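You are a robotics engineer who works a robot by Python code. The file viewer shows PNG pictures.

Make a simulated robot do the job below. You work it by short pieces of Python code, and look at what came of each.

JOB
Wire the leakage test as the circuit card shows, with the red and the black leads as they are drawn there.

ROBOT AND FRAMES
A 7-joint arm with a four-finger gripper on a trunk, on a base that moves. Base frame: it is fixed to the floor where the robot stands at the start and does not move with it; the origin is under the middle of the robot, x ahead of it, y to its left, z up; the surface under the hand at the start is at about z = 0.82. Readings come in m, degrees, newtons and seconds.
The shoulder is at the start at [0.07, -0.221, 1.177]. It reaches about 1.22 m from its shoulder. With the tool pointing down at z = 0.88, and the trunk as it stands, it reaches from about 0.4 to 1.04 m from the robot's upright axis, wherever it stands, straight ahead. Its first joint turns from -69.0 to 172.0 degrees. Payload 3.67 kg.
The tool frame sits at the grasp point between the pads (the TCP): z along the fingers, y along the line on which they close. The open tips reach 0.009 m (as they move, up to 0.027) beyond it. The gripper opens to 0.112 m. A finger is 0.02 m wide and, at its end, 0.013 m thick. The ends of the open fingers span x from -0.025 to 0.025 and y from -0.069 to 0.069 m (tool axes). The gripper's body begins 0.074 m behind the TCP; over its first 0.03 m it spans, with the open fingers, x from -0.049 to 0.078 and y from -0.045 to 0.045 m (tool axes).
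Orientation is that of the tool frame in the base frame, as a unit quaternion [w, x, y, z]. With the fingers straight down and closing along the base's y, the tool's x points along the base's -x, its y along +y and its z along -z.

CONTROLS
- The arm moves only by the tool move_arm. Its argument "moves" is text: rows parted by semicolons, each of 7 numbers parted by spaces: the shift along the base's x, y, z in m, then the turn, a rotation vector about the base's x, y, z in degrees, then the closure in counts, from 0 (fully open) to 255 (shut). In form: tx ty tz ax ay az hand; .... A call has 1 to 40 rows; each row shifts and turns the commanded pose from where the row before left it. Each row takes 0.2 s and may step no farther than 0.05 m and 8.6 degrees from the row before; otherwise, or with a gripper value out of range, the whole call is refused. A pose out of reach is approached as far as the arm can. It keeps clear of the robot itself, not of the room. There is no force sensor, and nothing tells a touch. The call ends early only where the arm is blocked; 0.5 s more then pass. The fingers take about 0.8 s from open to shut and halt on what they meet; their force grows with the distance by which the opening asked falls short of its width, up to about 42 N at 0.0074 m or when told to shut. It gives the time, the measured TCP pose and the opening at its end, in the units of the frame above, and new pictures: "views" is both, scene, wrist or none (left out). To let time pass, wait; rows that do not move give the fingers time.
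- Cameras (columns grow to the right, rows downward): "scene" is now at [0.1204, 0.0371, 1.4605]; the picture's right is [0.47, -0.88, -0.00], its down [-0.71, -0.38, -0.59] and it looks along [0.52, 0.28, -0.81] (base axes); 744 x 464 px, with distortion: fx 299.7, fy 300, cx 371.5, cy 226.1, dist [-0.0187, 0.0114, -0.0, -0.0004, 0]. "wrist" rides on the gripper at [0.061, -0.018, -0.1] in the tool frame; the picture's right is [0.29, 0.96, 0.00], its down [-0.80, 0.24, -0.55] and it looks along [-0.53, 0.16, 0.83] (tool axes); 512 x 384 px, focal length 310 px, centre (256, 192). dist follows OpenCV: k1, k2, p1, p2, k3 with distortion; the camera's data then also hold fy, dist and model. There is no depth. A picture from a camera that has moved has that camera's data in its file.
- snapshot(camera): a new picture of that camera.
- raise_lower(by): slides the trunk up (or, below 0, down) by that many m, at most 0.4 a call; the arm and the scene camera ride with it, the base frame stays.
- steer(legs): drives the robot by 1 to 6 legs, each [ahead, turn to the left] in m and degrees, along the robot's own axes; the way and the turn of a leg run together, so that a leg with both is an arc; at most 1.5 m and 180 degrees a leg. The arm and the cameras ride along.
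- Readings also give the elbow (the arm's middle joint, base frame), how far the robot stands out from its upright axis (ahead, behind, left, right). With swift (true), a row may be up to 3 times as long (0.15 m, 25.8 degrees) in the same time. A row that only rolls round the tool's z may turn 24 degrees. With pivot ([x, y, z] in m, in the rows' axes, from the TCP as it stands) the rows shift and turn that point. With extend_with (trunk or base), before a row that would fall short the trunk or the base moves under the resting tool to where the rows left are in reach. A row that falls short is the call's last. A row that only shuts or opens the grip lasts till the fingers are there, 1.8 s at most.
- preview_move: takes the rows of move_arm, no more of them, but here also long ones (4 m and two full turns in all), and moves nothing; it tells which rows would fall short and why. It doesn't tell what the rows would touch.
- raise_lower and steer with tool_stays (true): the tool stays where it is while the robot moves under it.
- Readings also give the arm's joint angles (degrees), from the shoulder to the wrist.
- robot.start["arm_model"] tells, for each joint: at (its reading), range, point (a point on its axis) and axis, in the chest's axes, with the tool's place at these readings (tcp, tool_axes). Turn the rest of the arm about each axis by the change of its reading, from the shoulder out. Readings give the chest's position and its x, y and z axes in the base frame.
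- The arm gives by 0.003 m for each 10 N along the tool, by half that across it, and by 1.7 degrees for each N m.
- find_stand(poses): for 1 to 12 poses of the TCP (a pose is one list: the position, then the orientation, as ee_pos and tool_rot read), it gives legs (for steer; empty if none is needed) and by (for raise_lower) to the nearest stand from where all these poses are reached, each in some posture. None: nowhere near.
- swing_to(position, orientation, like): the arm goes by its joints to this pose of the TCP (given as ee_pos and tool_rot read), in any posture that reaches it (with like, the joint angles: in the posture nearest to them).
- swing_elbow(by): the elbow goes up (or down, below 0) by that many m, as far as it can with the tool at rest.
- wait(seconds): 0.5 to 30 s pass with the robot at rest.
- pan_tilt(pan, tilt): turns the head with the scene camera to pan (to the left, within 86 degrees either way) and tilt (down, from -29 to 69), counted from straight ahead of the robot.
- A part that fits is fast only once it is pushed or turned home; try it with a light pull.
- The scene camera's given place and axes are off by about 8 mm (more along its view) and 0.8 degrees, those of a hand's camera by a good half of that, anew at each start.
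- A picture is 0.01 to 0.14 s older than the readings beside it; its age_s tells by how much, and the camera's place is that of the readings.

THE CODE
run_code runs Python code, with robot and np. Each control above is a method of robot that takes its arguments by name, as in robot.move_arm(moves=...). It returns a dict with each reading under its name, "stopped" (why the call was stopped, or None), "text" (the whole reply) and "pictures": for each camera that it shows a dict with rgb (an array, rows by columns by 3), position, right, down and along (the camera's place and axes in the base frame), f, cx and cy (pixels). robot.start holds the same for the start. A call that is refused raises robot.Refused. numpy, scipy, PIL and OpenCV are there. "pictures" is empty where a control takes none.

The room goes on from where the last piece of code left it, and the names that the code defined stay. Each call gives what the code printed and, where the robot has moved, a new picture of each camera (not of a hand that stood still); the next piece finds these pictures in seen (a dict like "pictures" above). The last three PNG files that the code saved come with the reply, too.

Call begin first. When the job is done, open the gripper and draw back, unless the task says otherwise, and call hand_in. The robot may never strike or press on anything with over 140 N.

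Request:
begin()

```text
The code runs in /workdir/runs/start0.
t: 0.0
ee_pos: [0.6314, 0.0802, 1.1726]
tool_rot: [0.0, 0.0, 1.0, 0.0]
finger_gap: 0.1122
joint angles: [161.0, -10.8, 26.0, 104.1, 1.2, -54.2, 27.3]
elbow: [0.2663, -0.1066, 1.6464]
trunk travel left (down, up): [-0.625, 0.215]
robot x, y, heading: [-0.0023, -0.0006, -0.1]
stands out: [0.698, 0.28, 0.3, 0.3]
chest position: [-0.0, 0.0005, 1.1757]
chest axes: [[1.0, 0.0, -0.0001], [0.0, 1.0, 0.0001], [0.0001, -0.0001, 1.0]]
head pan, tilt: [27.9, 53.9]
at 0 s; pictures: scene, wrist
```

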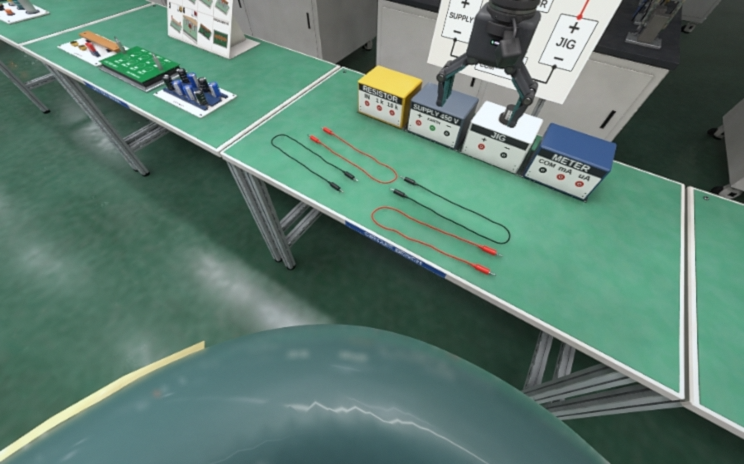

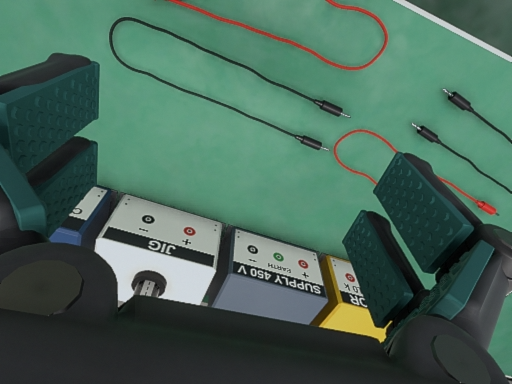

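```python
from PIL import Image
import cv2
print(robot.start.keys())
for k,v in robot.start.items():
    if k not in('pictures','text'): print(k,v)
for c,p in robot.start['pictures'].items():
    print(c,{k:v for k,v in p.items() if k!='rgb'})
def save(img,name,box=None,s=1):
    im=Image.fromarray(img)
    if box: im=im.crop(box)
    im=im.resize((int(im.width*s),int(im.height*s)),Image.LANCZOS); im.save(name)
save(robot.start['pictures']['scene']['rgb'],'a.png',(250,0,650,300),3.5)
```

```text
dict_keys(['stopped', 'text', 't', 'ee_pos', 'tool_rot', 'finger_gap', 'joint angles', 'elbow', 'trunk travel left (down, up)', 'robot x, y, heading', 'stands out', 'chest position', 'chest axes', 'head pan, tilt', 'pictures', 'arm_model'])
stopped None
t 0.0
ee_pos [0.6314, 0.0802, 1.1726]
tool_rot [0.0, 0.0, 1.0, 0.0]
finger_gap 0.1122
joint angles [161.0, -10.8, 26.0, 104.1, 1.2, -54.2, 27.3]
elbow [0.2663, -0.1066, 1.6464]
trunk travel left (down, up) [-0.625, 0.215]
robot x, y, heading [-0.0023, -0.0006, -0.1]
stands out [0.698, 0.28, 0.3, 0.3]
chest position [-0.0, 0.0005, 1.1757]
chest axes [[1.0, 0.0, -0.0001], [0.0, 1.0, 0.0001], [0.0001, -0.0001, 1.0]]
head pan, tilt [27.9, 53.9]
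arm_model {'at': [161.01, -10.8, 25.95, 104.13, 1.2, -54.16, 27.25], 'range': [[-66.0, 170.0], [-23.0, 147.0], [-147.0, 147.0], [2.0, 144.0], [-164.0, 164.0], [-115.0, 115.0], [-172.0, 172.0]], 'point': [[0.0698, -0.136, 0.0001], [0.0698, -0.2214, 0.0001], [0.1197, -0.1921, 0.145], [0.2661, -0.1082, 0.4696], [0.3955, -0.0407, 0.4093], [0.6307, 0.0804, 0.2181], [0.6307, 0.0804, 0.1631]], 'axis': [[0.0, -1.0, 0.0001], [0.9456, 0.0, -0.3252], [0.3195, 0.1874, 0.9289], [-0.4686, 0.8833, -0.017], [0.7207, 0.371, -0.5856], [0.4578, -0.889, 0.0001], [0.0, -0.0001, -1.0]], 'slides': [False, False, False, False, False, False, False], 'tcp': [0.6307, 0.0804, -0.0034], 'tool_axes': [[-1.0, 0.0001, 0.0], [0.0001, 1.0, -0.0001], [0.0, -0.0001, -1.0]]}
scene {'position': array([0.1204, 0.0371, 1.4605]), 'right': array([ 4.687e-01, -8.834e-01, -2.000e-04]), 'down': array([-0.7136, -0.3785, -0.5896]), 'along': array([ 0.5207,  0.2764, -0.8077]), 'f': 299.7, 'cx': 371.5, 'cy': 226.1, 'fy': 300.0, 'dist': array([-0.0187,  0.0114, -0.    , -0.0004,  0.    ]), 'model': 'radial', 'age_s': 0.044}
wrist {'position': array([0.5711, 0.0616, 1.2722]), 'right': array([-0.2858,  0.9583,  0.0011]), 'down': array([0.7983, 0.2375, 0.5536]), 'along': array([ 0.5302,  0.1591, -0.8328]), 'f': 309.7, 'cx': 256.0, 'cy': 192.0, 'age_s': 0.028}
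at 0 s; pictures: a.png
```

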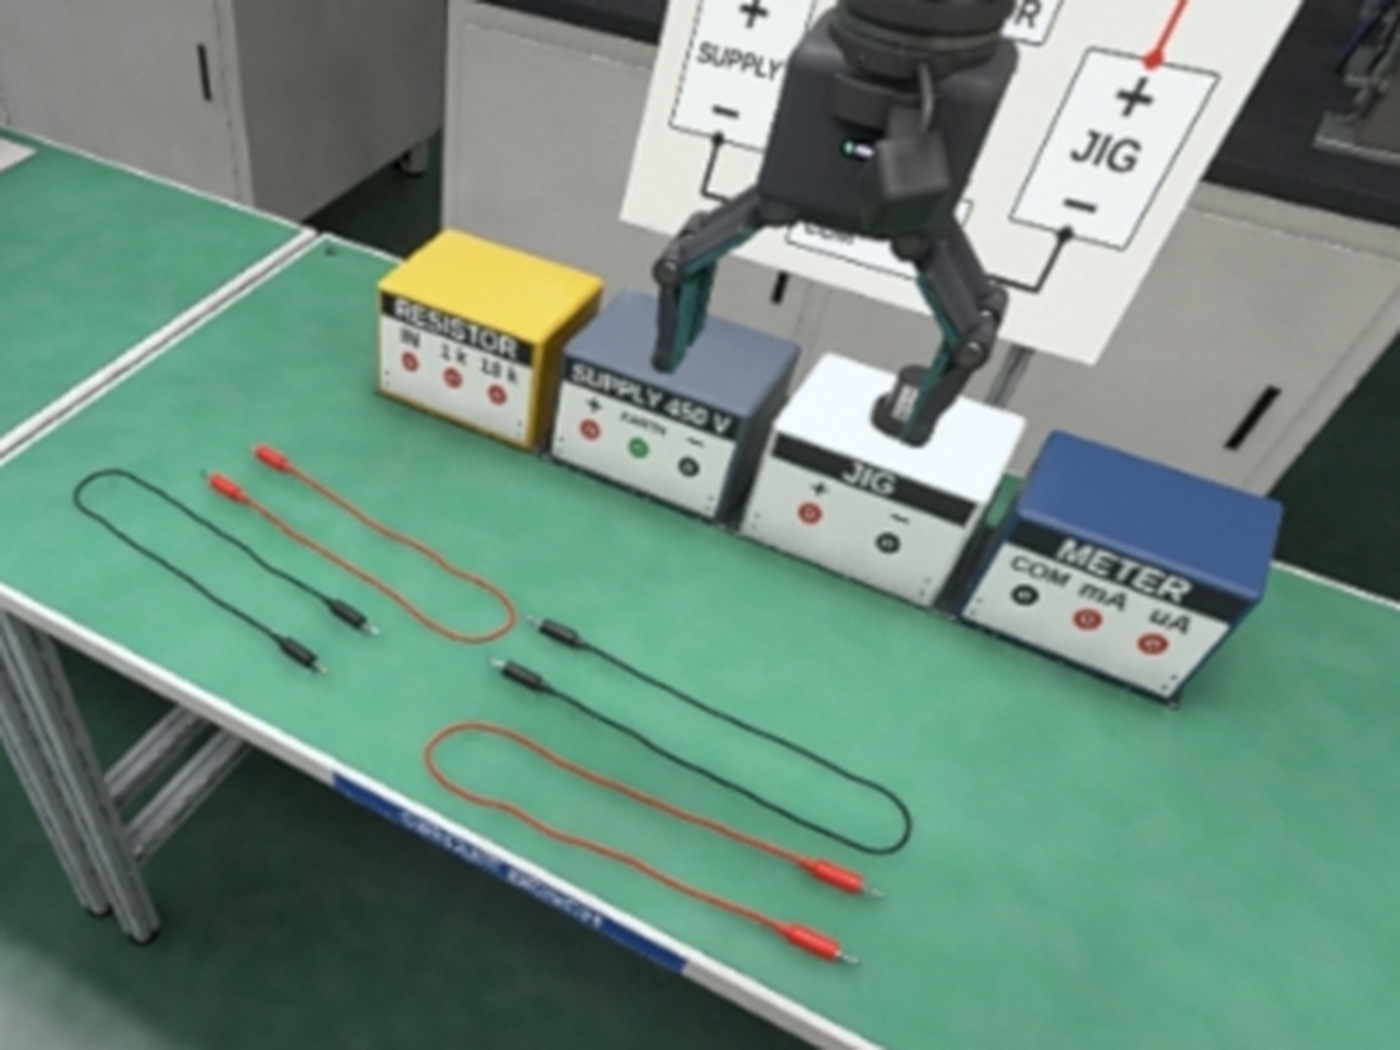

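```python
from scipy.spatial.transform import Rotation as Rot
def rows(lst): return '; '.join(' '.join('%.5f'%x for x in r[:6])+' %d'%r[6] for r in lst)
r=robot.move_arm(moves=rows([[-0.01,-0.045,0,0,0,0,0]]*8))
print(r['text'])
r=robot.pan_tilt(pan=12,tilt=25)
print(r['text'])
P1=r['pictures']['scene']
save(P1['rgb'],'a.png',(200,50,550,400),3.5)
```

```text
t: 2.9
ee_pos: [0.548, -0.2815, 1.172]
tool_rot: [0.0, 0.0, 1.0, 0.0]
finger_gap: 0.1122
joint angles: [169.6, 36.6, 16.9, 124.7, -43.5, -63.2, 36.5]
elbow: [0.1805, -0.5226, 1.5902]
joints allow a turn about the tool's z of: [130.0, -230.0]
trunk travel left (down, up): [-0.625, 0.215]
robot x, y, heading: [-0.0023, -0.0006, -0.1]
stands out: [0.616, 0.28, 0.3, 0.617]
chest position: [-0.0002, 0.0006, 1.1757]
chest axes: [[1.0, -0.0001, 0.0], [0.0001, 1.0, -0.0001], [0.0, 0.0001, 1.0]]
head pan, tilt: [28.0, 53.9]
t: 4.3
ee_pos: [0.5482, -0.2819, 1.1716]
tool_rot: [0.0, 0.0, 1.0, 0.0]
finger_gap: 0.1122
joint angles: [169.6, 36.6, 16.9, 124.7, -43.5, -63.1, 36.5]
elbow: [0.1834, -0.5228, 1.5849]
trunk travel left (down, up): [-0.625, 0.215]
robot x, y, heading: [-0.0023, -0.0006, -0.1]
stands out: [0.616, 0.28, 0.3, 0.618]
chest position: [-0.0001, 0.0001, 1.1757]
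chest axes: [[1.0, 0.0, -0.0001], [0.0, 1.0, 0.0004], [0.0001, -0.0004, 1.0]]
head pan, tilt: [12.1, 24.9]
at 4 s; pictures: scene, wrist, a.png
```

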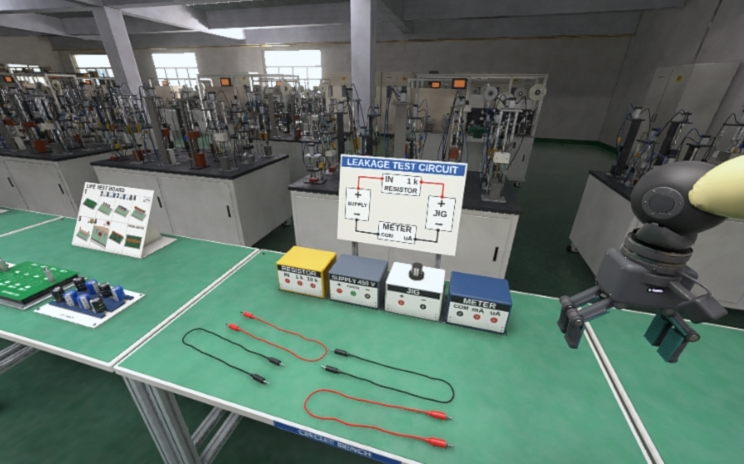

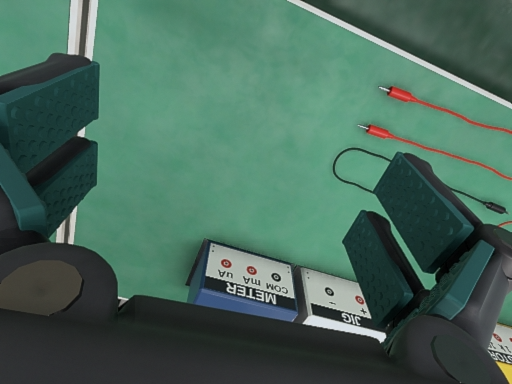

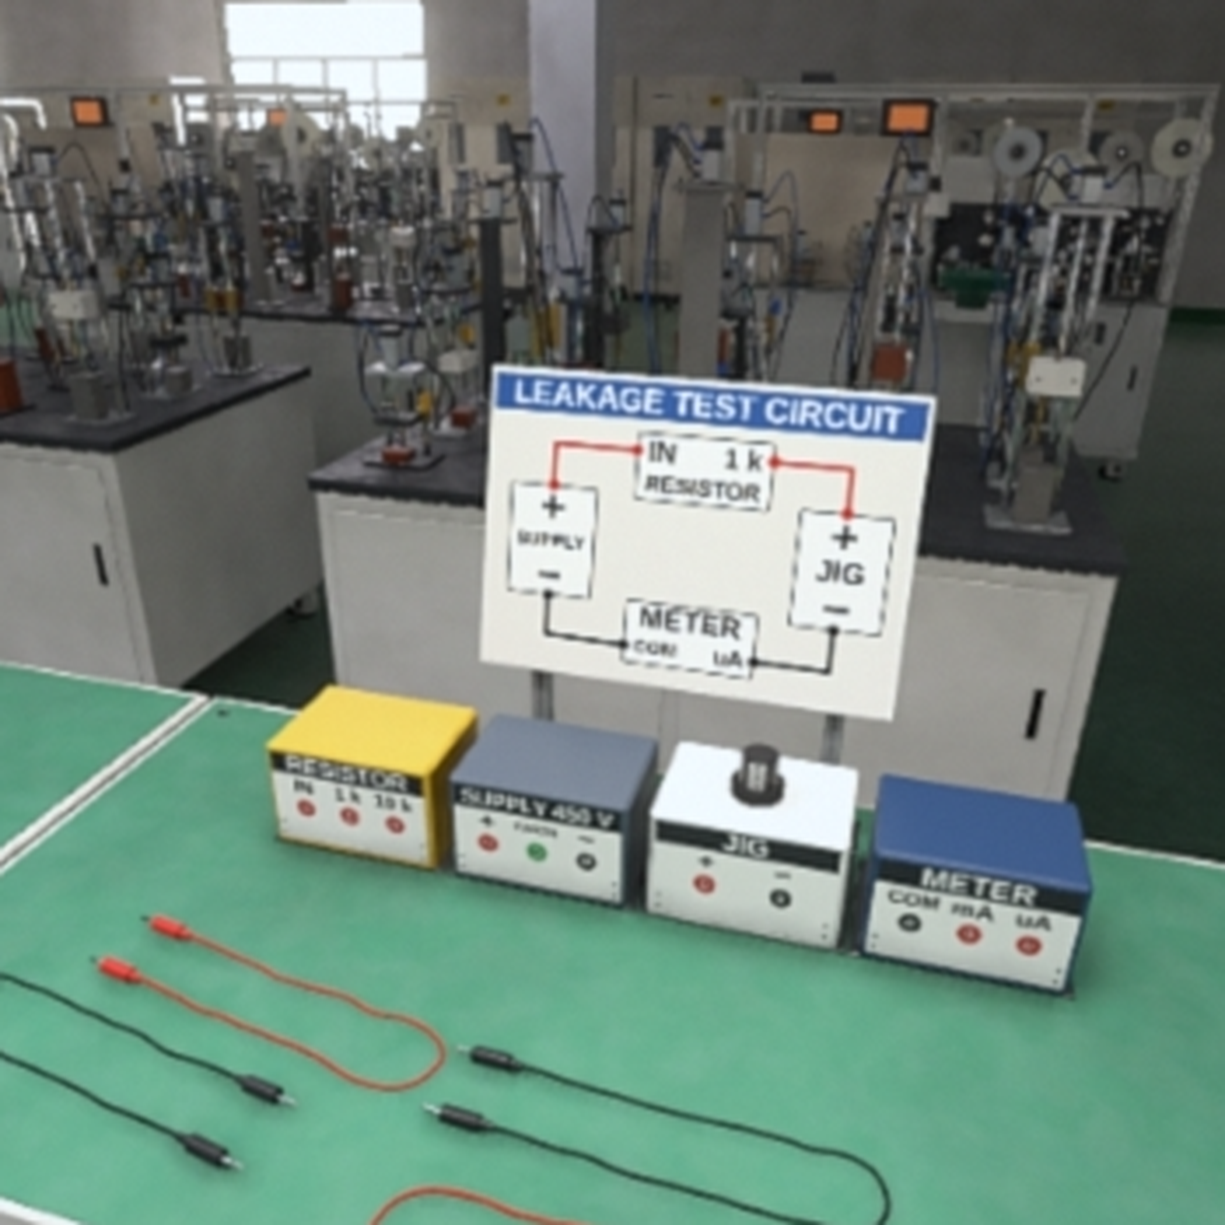

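```python
def ray(p,u,v):
    if 'dist' in p:
        K=np.array([[p['f'],0,p['cx']],[0,p.get('fy',p['f']),p['cy']],[0,0,1]])
        n=cv2.undistortPoints(np.array([[[u,v]]],float),K,np.array(p['dist'],float))[0,0]
    else: n=((u-p['cx'])/p['f'],(v-p['cy'])/p['f'])
    d=p['along']+n[0]*p['right']+n[1]*p['down']
    return np.array(p['position']),d/np.linalg.norm(d)
def onz(p,u,v,z=0.82):
    o,d=ray(p,u,v); return o+d*(z-o[2])/d[2]
def onx(p,u,v,x):
    o,d=ray(p,u,v); return o+d*(x-o[0])/d[0]
def proj(p,X):
    X=np.atleast_2d(X)-p['position']
    x=X@p['right']/(X@p['along']); y=X@p['down']/(X@p['along'])
    if 'dist' in p:
        k1,k2,p1,p2,k3=p['dist']; r2=x*x+y*y; k=1+k1*r2+k2*r2*r2
        x,y=x*k+2*p1*x*y+p2*(r2+2*x*x), y*k+p1*(r2+2*y*y)+2*p2*x*y
    return np.c_[p['cx']+p['f']*x,p['cy']+p.get('fy',p['f'])*y]
def tri(obs):
    A=np.zeros((3,3));b=np.zeros(3)
    for p,u,v in obs:
        o,d=ray(p,u,v);M=np.eye(3)-np.outer(d,d);A+=M;b+=M@o
    return np.linalg.solve(A,b)
def topview(p,z=0.82,x0=0.35,x1=1.05,y0=-0.35,y1=0.65,s=1400):
    H=int((x1-x0)*s);W=int((y1-y0)*s)
    yy,xx=np.meshgrid(y1-np.arange(W)/s,x1-np.arange(H)/s)
    uv=proj(p,np.c_[xx.ravel(),yy.ravel(),np.full(xx.size,z)]).reshape(H,W,2).astype(np.float32)
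    im=cv2.remap(p['rgb'],uv[...,0],uv[...,1],cv2.INTER_CUBIC)
    for x in np.arange(np.ceil(x0*10)/10,x1,0.1):
        r_=int((x1-x)*s);im[r_:r_+1,::4]=255;cv2.putText(im,'%.1f'%x,(2,r_-2),0,0.5,(255,255,0),1)
    for y in np.arange(np.ceil(y0*10)/10,y1,0.1):
        c=int((y1-y)*s);im[::4,c:c+1]=255;cv2.putText(im,'%.1f'%y,(c+2,14),0,0.5,(255,255,0),1)
    return im
r=robot.pan_tilt(pan=12,tilt=48)
P2=r['pictures']['scene']
save(topview(P2),'a.png')
save(P2['rgb'],'b.png',(170,90,550,350),3.5)
```

```text
at 6 s; pictures: scene, wrist, a.png, b.png
```

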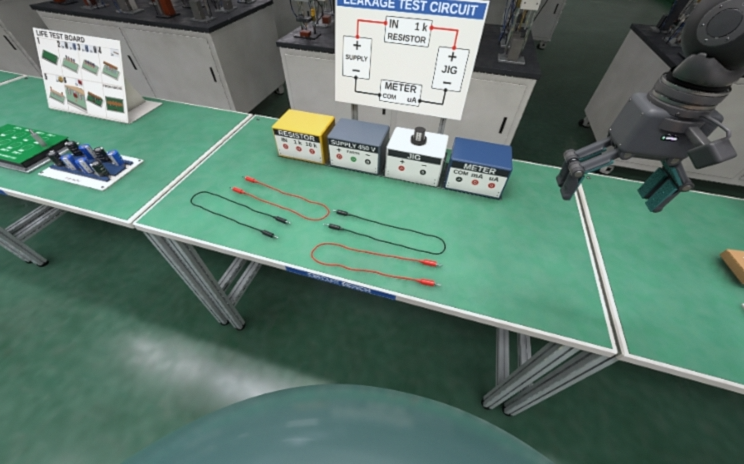

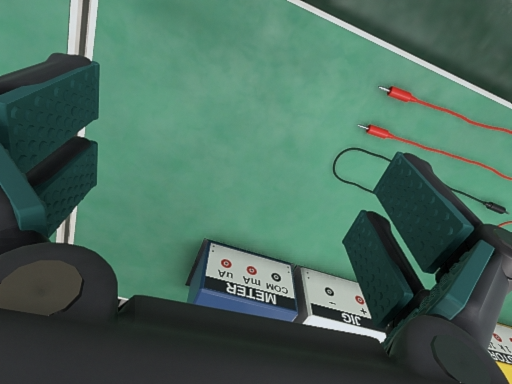

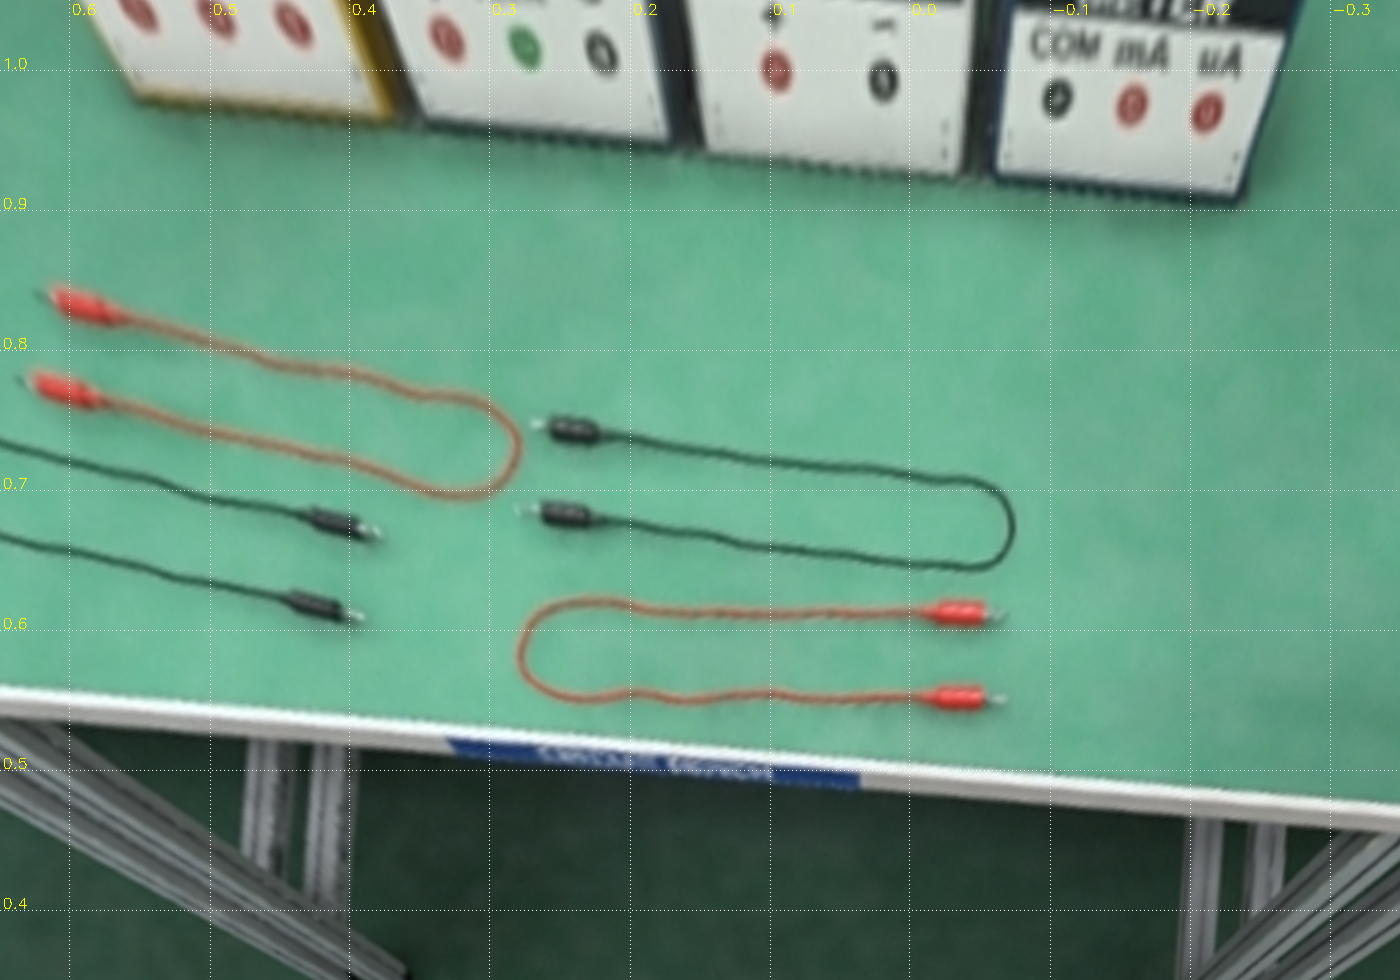

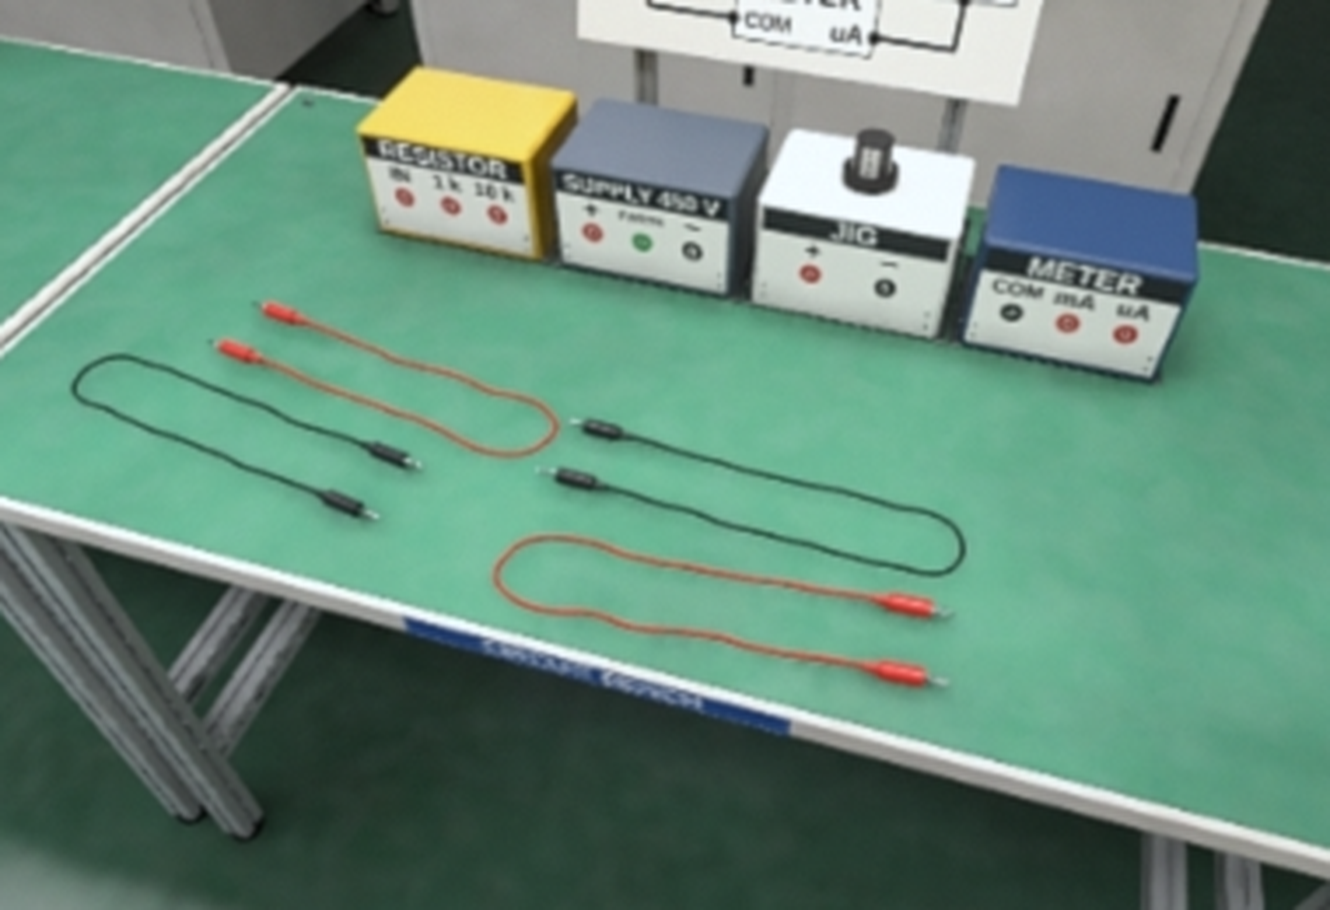

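```python
R0=Rot.from_quat([0,1,0,0]).as_matrix()
def Rq(q): return Rot.from_quat([q[1],q[2],q[3],q[0]]).as_matrix()
def qR(R):
    q=Rot.from_matrix(R).as_quat(); return [float(q[3]),float(q[0]),float(q[1]),float(q[2])]
def ori(yaw,tilt=0,roll=0):
    # yaw: heading of tool -x ; tilt>0: fingers lean toward that heading
    return Rot.from_euler('z',yaw,degrees=True).as_matrix()@Rot.from_euler('x',roll,degrees=True).as_matrix()@Rot.from_euler('y',-tilt,degrees=True).as_matrix()@R0
print(ori(0,30))
poses=[[0.95,0.52,0.89]+qR(ori(-6,10)),[0.88,-0.19,0.89]+qR(ori(-6,10)),[0.83,0.58,0.845]+qR(ori(78,10)),[0.55,-0.02,0.845]+qR(ori(-90,10)),[0.615,0.43,0.845]+qR(ori(-100,10)),[0.68,0.23,0.845]+qR(ori(85,10))]
print(robot.find_stand(poses=poses)['text'])
r=robot.pan_tilt(pan=-35,tilt=28)
save(r['pictures']['scene']['rgb'],'a.png',(222,60,522,360),3)
r=robot.move_arm(moves='0 0 0 0 0 0 220',views='both')
print(r['text'])
save(r['pictures']['scene']['rgb'],'b.png',(222,60,522,360),3)
```

```text
[[-0.8660254  0.         0.5      ]
 [ 0.         1.         0.       ]
 [-0.5        0.        -0.8660254]]
legs: [[0.0, 68.2], [0.4039, 0.0], [0.0, -68.2]]
by: 0.1
t: 8.8
ee_pos: [0.5494, -0.2798, 1.1727]
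tool_rot: [-0.001, 0.0, 1.0, 0.001]
finger_gap: 0.0155
joint angles: [169.5, 36.4, 17.0, 124.6, -43.2, -63.1, 36.5]
elbow: [0.1834, -0.5222, 1.5883]
joints allow a turn about the tool's z of: [130.0, -230.0]
trunk travel left (down, up): [-0.625, 0.215]
robot x, y, heading: [-0.0023, -0.0006, -0.1]
stands out: [0.617, 0.28, 0.3, 0.616]
chest position: [-0.0, 0.0002, 1.1757]
chest axes: [[1.0, 0.0, -0.0001], [0.0, 1.0, 0.0003], [0.0001, -0.0003, 1.0]]
head pan, tilt: [-34.9, 28.0]
at 9 s; pictures: scene, wrist, a.png, b.png
```

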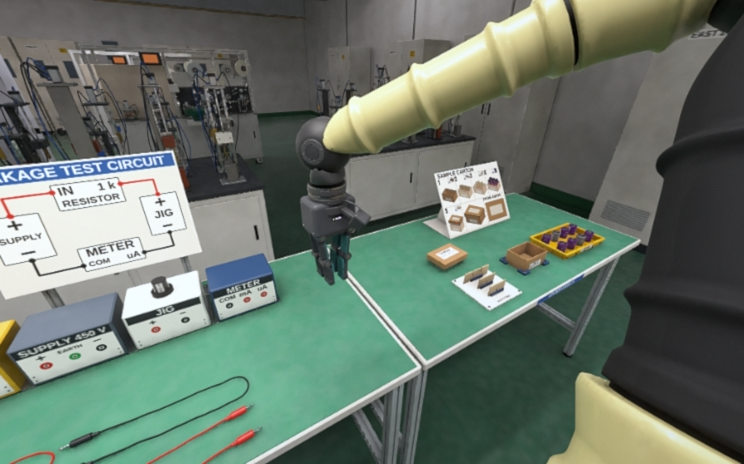

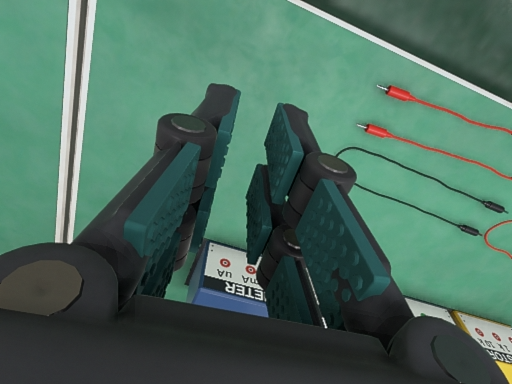

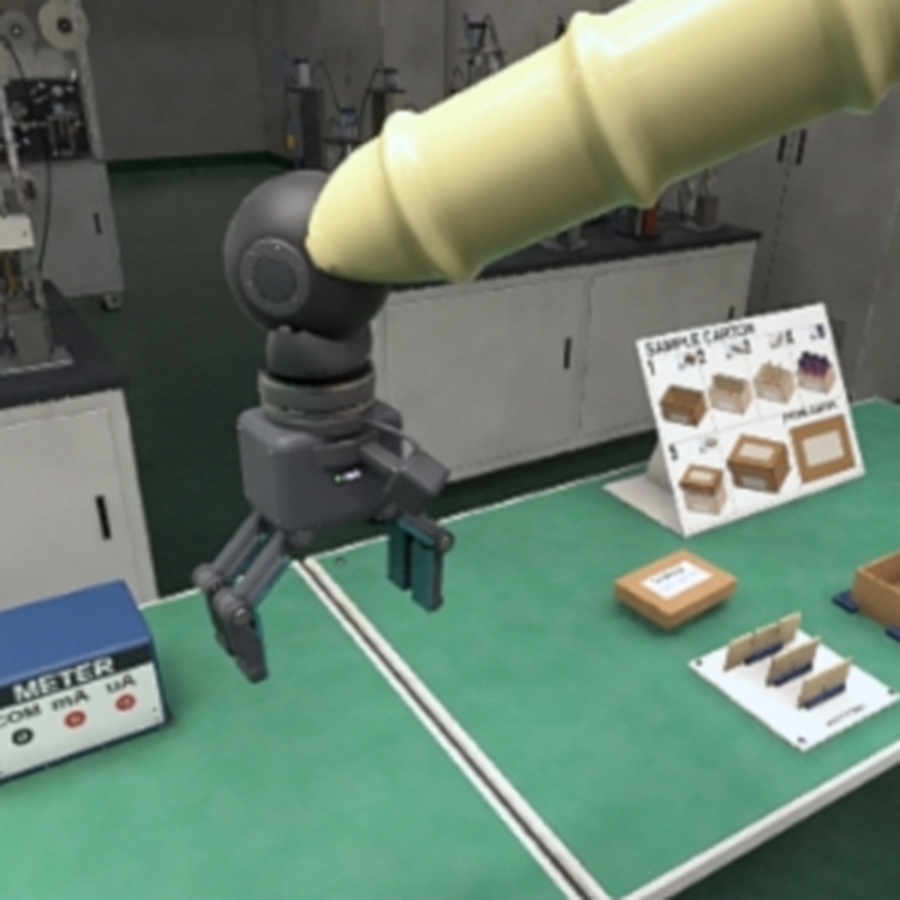

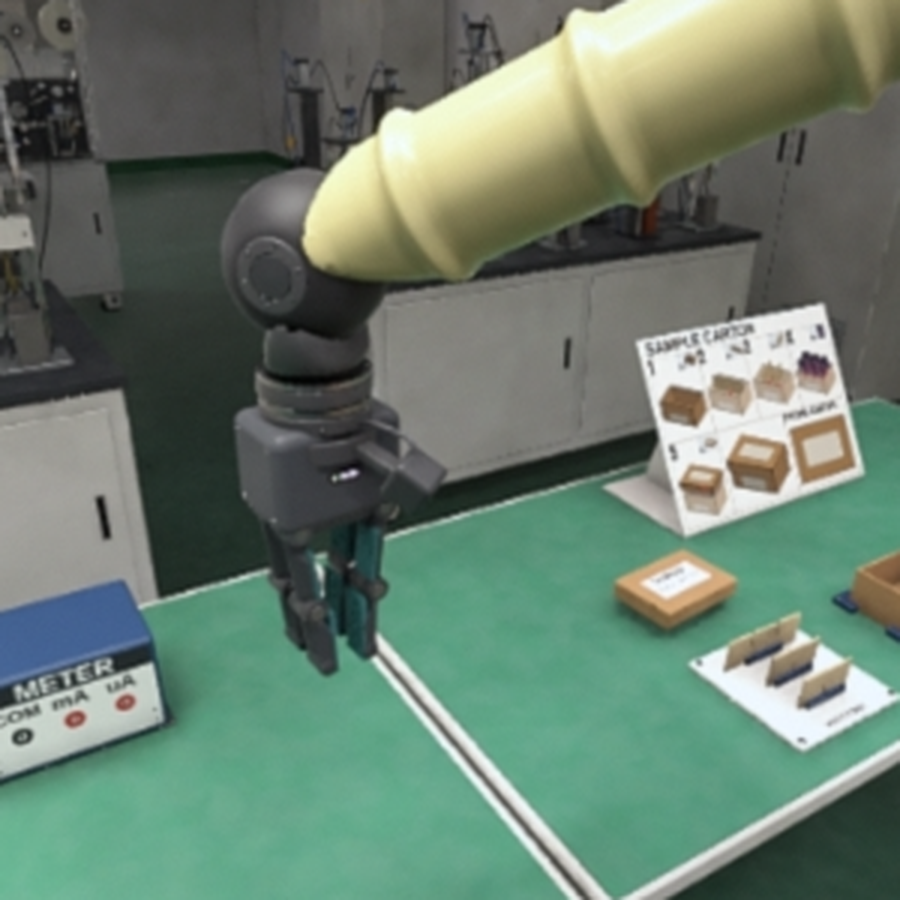

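```python
from scipy.optimize import least_squares
AM=robot.start['arm_model']
def fk(q):
    R=np.eye(3);t=np.zeros(3);pts=[]
    for i in range(7):
        a=np.array(AM['axis'][i]);a=a/np.linalg.norm(a);p=np.array(AM['point'][i])
        pts.append(R@p+t)
        Ri=Rot.from_rotvec(a*np.radians(q[i]-AM['at'][i])).as_matrix()
        t=t+R@(p-Ri@p);R=R@Ri
    return R@np.array(AM['tcp'])+t,R@np.array(AM['tool_axes']).T,pts
lo,hi=np.array(AM['range']).T
def ik(P,R,base,q0=None):
    bx,by,h,cz=base;Rb=Rot.from_euler('z',h,degrees=True).as_matrix()
    Pl=Rb.T@(np.array(P)-[bx,by,cz]);Rl=Rb.T@R
    q0=np.array(AM['at'] if q0 is None else q0)
    def f(q):
        p,r,_=fk(q);return np.r_[(p-Pl)*1000,Rot.from_matrix(r@Rl.T).as_rotvec()*300,(q-q0)*0.005]
    s=least_squares(f,np.clip(q0,lo+2.1,hi-2.1),bounds=(lo+2,hi-2));return s.x,np.linalg.norm(s.fun[:6])
for base in [(0.08,0.36,-6,1.176),(0.12,0.36,-6,1.176),(0.1,0.30,-6,1.176)]:
    print(base)
    for p in poses:
        q,e=ik(p[:3],Rq(p[3:]),base);print(np.round(q),round(e,1))
```

```text
(0.08, 0.36, -6, 1.176)
[118. -21.  28.  66. -29. -46.  50.] 0.0
[128.  24.   0.  85. -21. -33.  -3.] 0.0
[118. -18.  36.  80. -27. -36. -31.] 0.0
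[137.  -3. -12. 135.  26.  -1.  52.] 0.0
[136. -21.  34. 114. -36. -31. 165.] 0.0
[130.  12.  23. 120. -50. -20. -36.] 0.0
(0.12, 0.36, -6, 1.176)
[122. -21.  29.  74. -30. -42.  53.] 0.0
[131.  25.  -2.  92. -23. -29.  -3.] 0.0
[121. -18.  37.  86. -29. -33. -27.] 0.0
[138.  -1. -12. 140.  25.   4.  51.] 0.0
[137. -21.  36. 118. -38. -29. 170.] 3.3
[132.  10.  21. 125. -53. -15. -32.] 0.0
(0.1, 0.3, -6, 1.176)
[114. -21.  37.  63. -42. -51.  59.] 0.0
[130.  20.  -0.  92. -21. -28.   1.] 0.0
[116. -21.  40.  77. -33. -39. -24.] 0.0
[138.  -8.  -5. 139.  29.   1.  56.] 0.0
[133. -21.  40. 110. -38. -36. 170.] 12.1
[131.   5.  25. 121. -49. -16. -30.] 0.0
at 9 s; pictures: none, as the robot has not moved
```

```python
r=robot.steer(legs=[[0,77],[0.40,0],[0,-83]])
print(r['text'])
r=robot.pan_tilt(pan=-15,tilt=45)
P3=r['pictures']['scene']
save(topview(P3,y0=-0.3,y1=0.8,s=1300),'a.png')
```

```text
t: 18.2
ee_pos: [0.6086, 0.0463, 1.1718]
tool_rot: [-0.001, 0.058, 0.998, 0.002]
finger_gap: 0.0155
joint angles: [169.4, 36.7, 17.2, 124.8, -43.5, -63.2, 36.8]
elbow: [0.2117, -0.154, 1.5883]
trunk travel left (down, up): [-0.625, 0.215]
robot x, y, heading: [0.0955, 0.3861, -6.7]
stands out: [0.616, 0.28, 0.3, 0.618]
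chest position: [0.0955, 0.3881, 1.1764]
chest axes: [[0.9933, -0.1159, -0.0004], [0.1159, 0.9933, 0.0001], [0.0004, -0.0002, 1.0]]
head pan, tilt: [-34.9, 28.0]
at 19 s; pictures: scene, wrist, a.png
```

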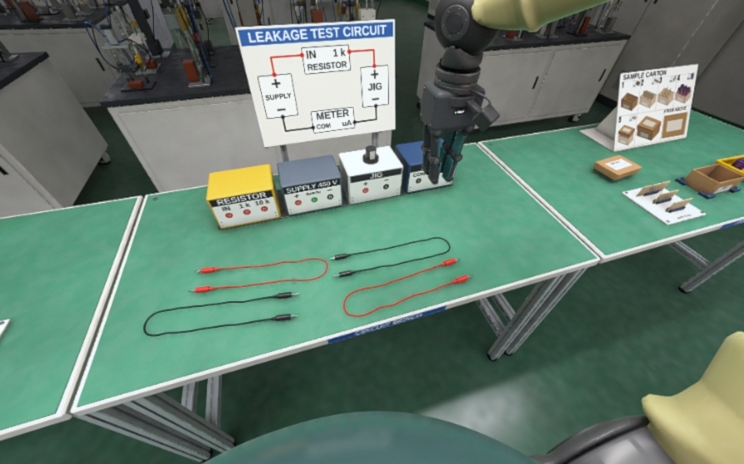

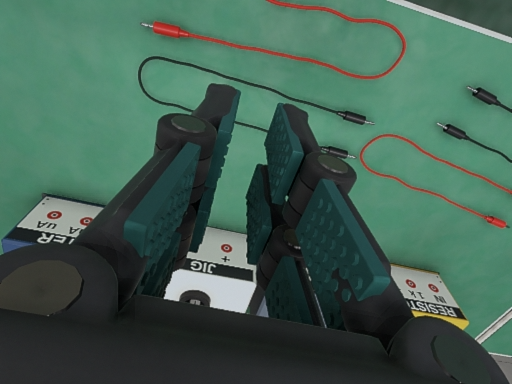

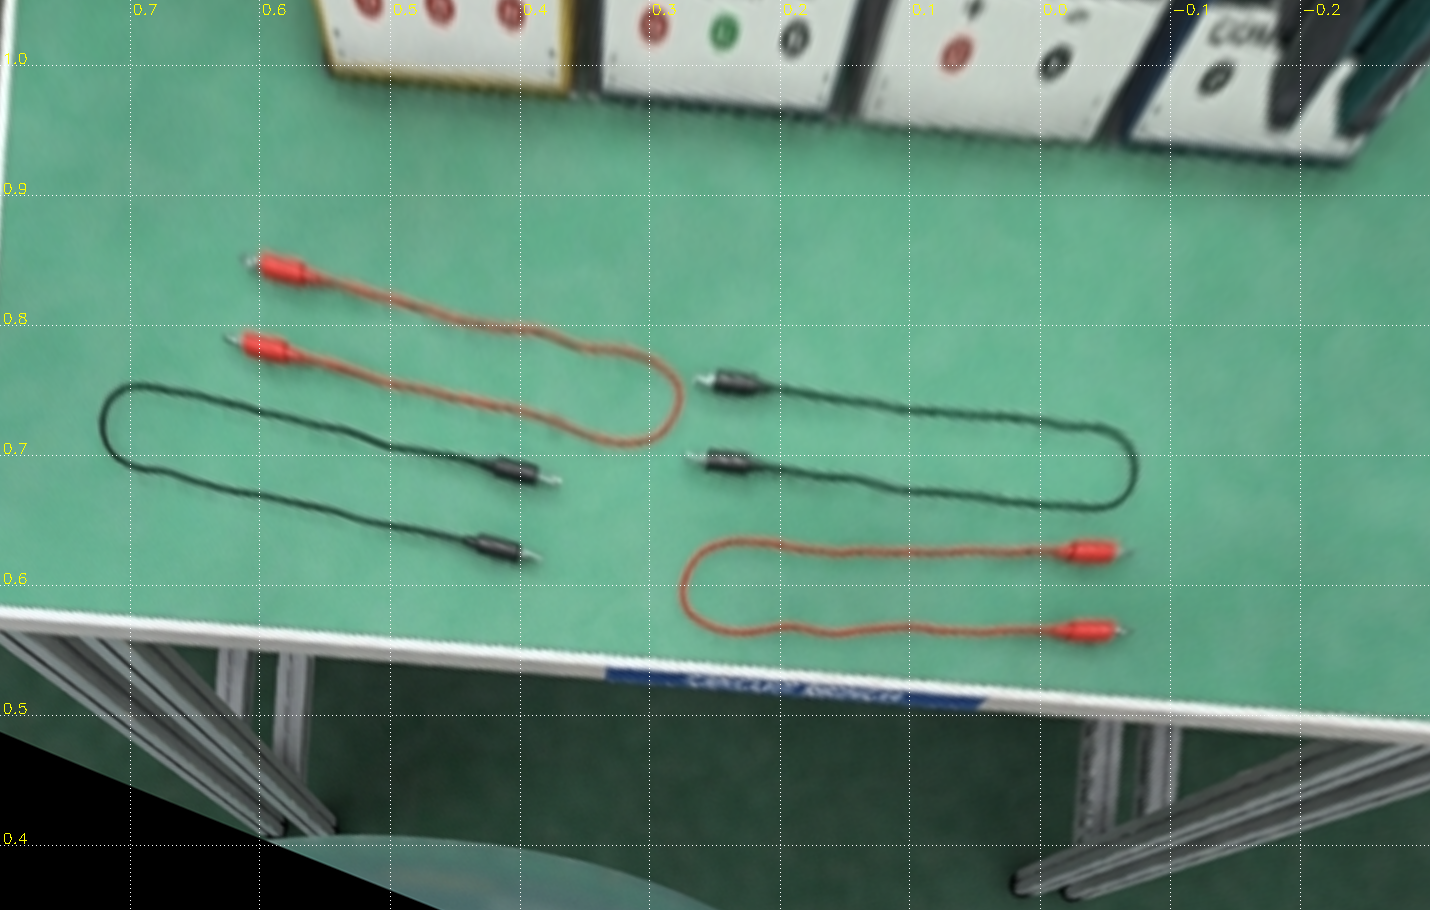

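```python
S={'r':r,'g':220}
def pose(): return np.array(S['r']['ee_pos']),Rq(S['r']['tool_rot'])
def mkrows(P0,R0_,P,R,g,step=0.03,ang=7.0):
    d=np.array(P)-P0;rv=Rot.from_matrix(R@R0_.T).as_rotvec(degrees=True)
    n=int(max(1,np.ceil(np.linalg.norm(d)/step),np.ceil(np.linalg.norm(rv)/ang)))
    return [list(d/n)+list(rv/n)+[g]]*n
def run(L,views='none'):
    for i in range(0,len(L),40):
        last=i+40>=len(L)
        kw={'views':views} if last and views!='none' else {}
        r=robot.move_arm(moves=rows(L[i:i+40]),**kw);S['r']=r;S['g']=L[min(i+39,len(L)-1)][6]
        if r['stopped']: print('STOPPED',r['stopped']);break
    return r
def goto(P,R=None,g=None,step=0.03,ang=7.0,views='none',pr=True):
    P0,Rc=pose();R=Rc if R is None else R;g=S['g'] if g is None else g
    r=run(mkrows(P0,Rc,P,R,g,step,ang),views)
    if pr:
        p,Rn=pose();print('at',p,'err',np.round((p-P)*1000,1),np.round(Rot.from_matrix(Rn@R.T).as_rotvec(degrees=True),2),'gap',r['finger_gap'],'q',r['joint angles'])
    return r
def grip(g):
    r=run([[0,0,0,0,0,0,g]]);print('gap',r['finger_gap']);return r
def shot(cam='wrist'):
    r=robot.snapshot(camera=cam);p=dict(r['pictures'][cam])
    if 'ee_pos' in r: S['r']=r
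    p['P'],p['R']=pose();return p
grip(0)
goto([0.80,0.06,0.95],ori(-6,20))
w=shot();print({k:v for k,v in w.items() if k!='rgb'})
save(w['rgb'],'a.png',None,2.5)
```

```text
gap 0.1112
at [0.8    0.0592 0.9507] err [ 0.  -0.8  0.7] [ 0.17 -0.08 -0.26] gap 0.1112 q [141.8, 17.7, 9.9, 116.0, -72.0, -18.6, 60.9]
{'position': array([0.7071, 0.0509, 1.0229]), 'right': array([-0.1647,  0.9815, -0.0969]), 'down': array([0.5834, 0.1761, 0.7929]), 'along': array([ 0.7953,  0.0741, -0.6017]), 'f': 309.7, 'cx': 256.0, 'cy': 192.0, 'age_s': 0.017, 'P': array([0.8   , 0.0592, 0.9507]), 'R': array([[-0.93358578,  0.10899759,  0.34137533],
       [ 0.10342706,  0.99403729, -0.03453571],
       [-0.34310411,  0.00306539, -0.93929238]])}
at 24 s; pictures: scene, wrist, a.png
```

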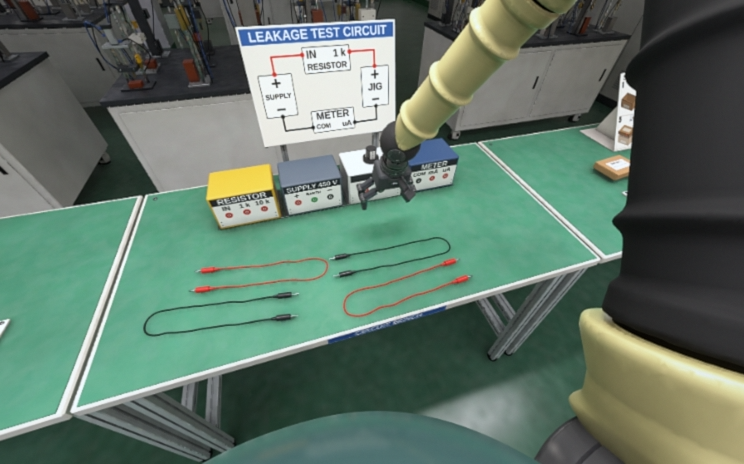

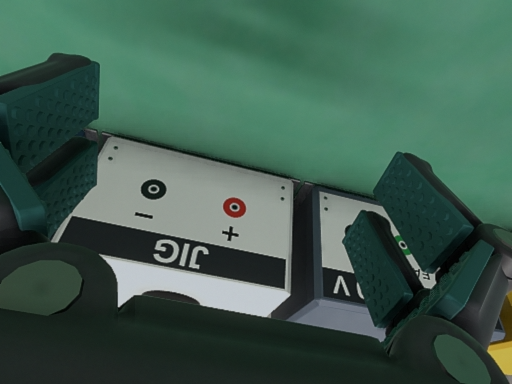

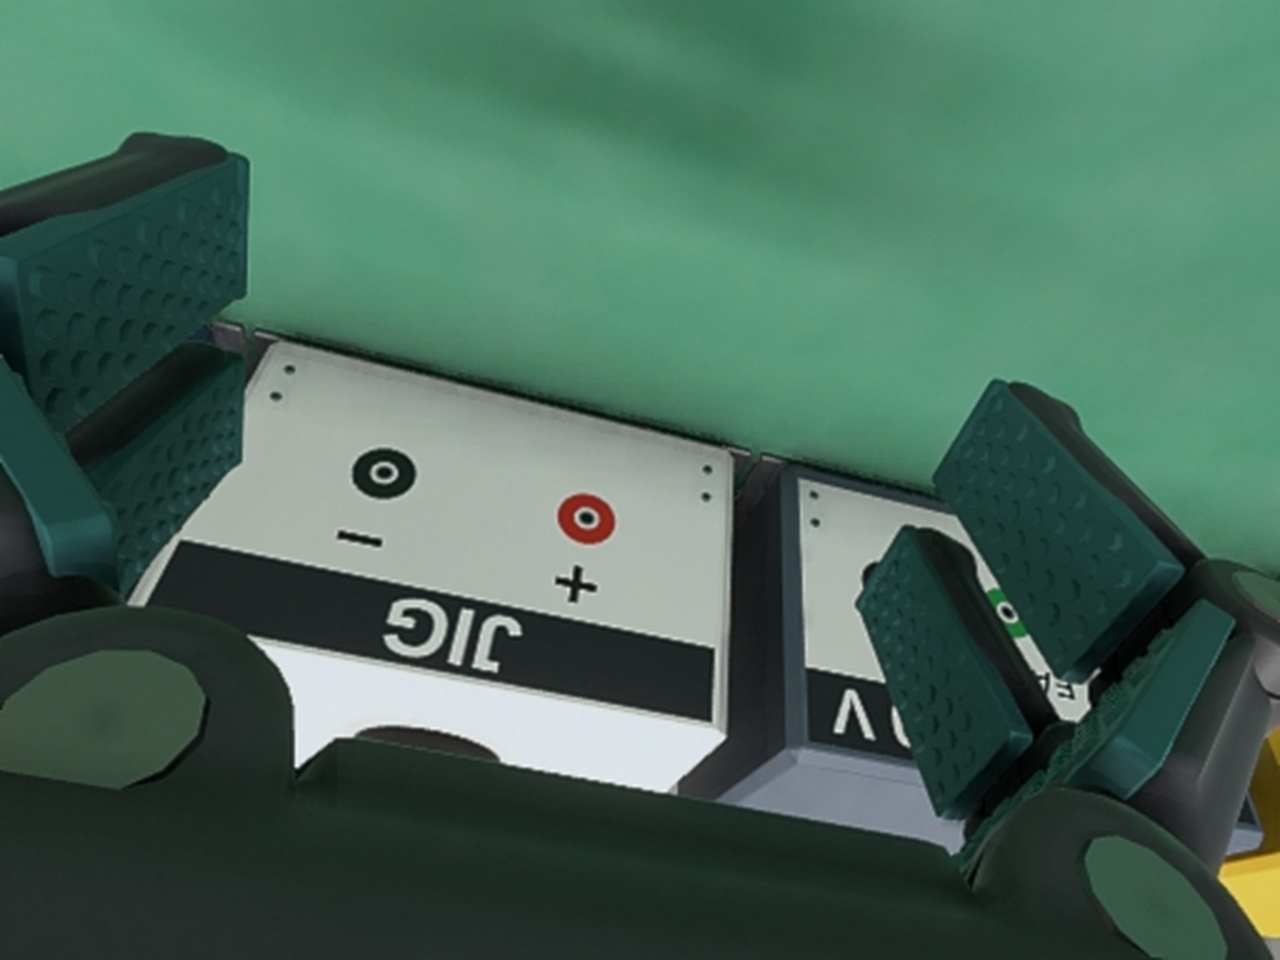

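```python
V=[w]
for P,o in [([0.85,0.05,0.90],(-6,25,0)),([0.82,0.14,0.92],(-42,25,0)),([0.82,0.10,0.93],(-25,35,-15)),([0.80,-0.04,0.92],(30,25,0)),([0.82,0.02,0.93],(10,15,18)),([0.83,0.05,0.90],(-6,45,0)),([0.85,0.05,0.91],(-6,0,0)),([0.72,0.05,1.0],(-6,20,0))]:
    goto(P,ori(*o));robot.wait(seconds=0.5);V.append(shot())
def sheet(ims,name,cols=3,s=1):
    h,w_=ims[0].shape[:2];n=len(ims);rw=(n+cols-1)//cols
    M=np.zeros((rw*h,cols*w_,3),np.uint8)
    for i,im in enumerate(ims): M[i//cols*h:i//cols*h+h,i%cols*w_:i%cols*w_+w_]=im
    save(M,name,None,s)
sheet([v['rgb'] for v in V],'a.png')
```

```text
at [0.8496 0.053  0.8994] err [-0.4  3.  -0.6] [-0.34  0.28  0.17] gap 0.1112 q [135.4, 2.1, -1.3, 110.6, -78.6, 0.5, 75.4]
at [0.8196 0.1384 0.9195] err [-0.4 -1.6 -0.5] [-0.1  -0.21 -0.13] gap 0.1112 q [139.2, -14.4, 2.5, 112.9, -50.8, -12.2, 97.1]
at [0.8206 0.1012 0.9314] err [0.6 1.2 1.4] [-0.03 -0.11  0.04] gap 0.1112 q [137.5, -1.3, 11.5, 116.2, -101.7, -33.7, 116.4]
at [ 0.7991 -0.0408  0.9184] err [-0.9 -0.8 -1.6] [0.04 0.25 0.07] gap 0.1112 q [139.5, 18.8, -6.6, 110.1, -139.1, 16.3, 86.1]
at [0.822  0.0179 0.9315] err [ 2.  -2.1  1.5] [-0.08 -0.15  0.08] gap 0.1112 q [136.0, 6.1, -10.6, 104.1, -132.5, 35.9, 113.7]
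at [0.828  0.0494 0.9003] err [-2.  -0.6  0.3] [-0.2   0.04 -0.41] gap 0.1112 q [125.8, 40.1, 27.4, 121.4, -148.2, -43.4, 112.2]
at [0.8494 0.0519 0.9093] err [-0.6  1.9 -0.7] [ 0.22 -0.13  0.16] gap 0.1112 q [125.8, 28.6, 27.9, 96.7, -54.7, -49.7, 36.5]
at [0.72   0.0502 0.9998] err [ 0.   0.2 -0.2] [ 0.25 -0.2  -0.12] gap 0.1112 q [151.3, 27.7, 11.6, 126.6, -81.6, -26.7, 66.6]
at 43 s; pictures: scene, wrist, a.png
```

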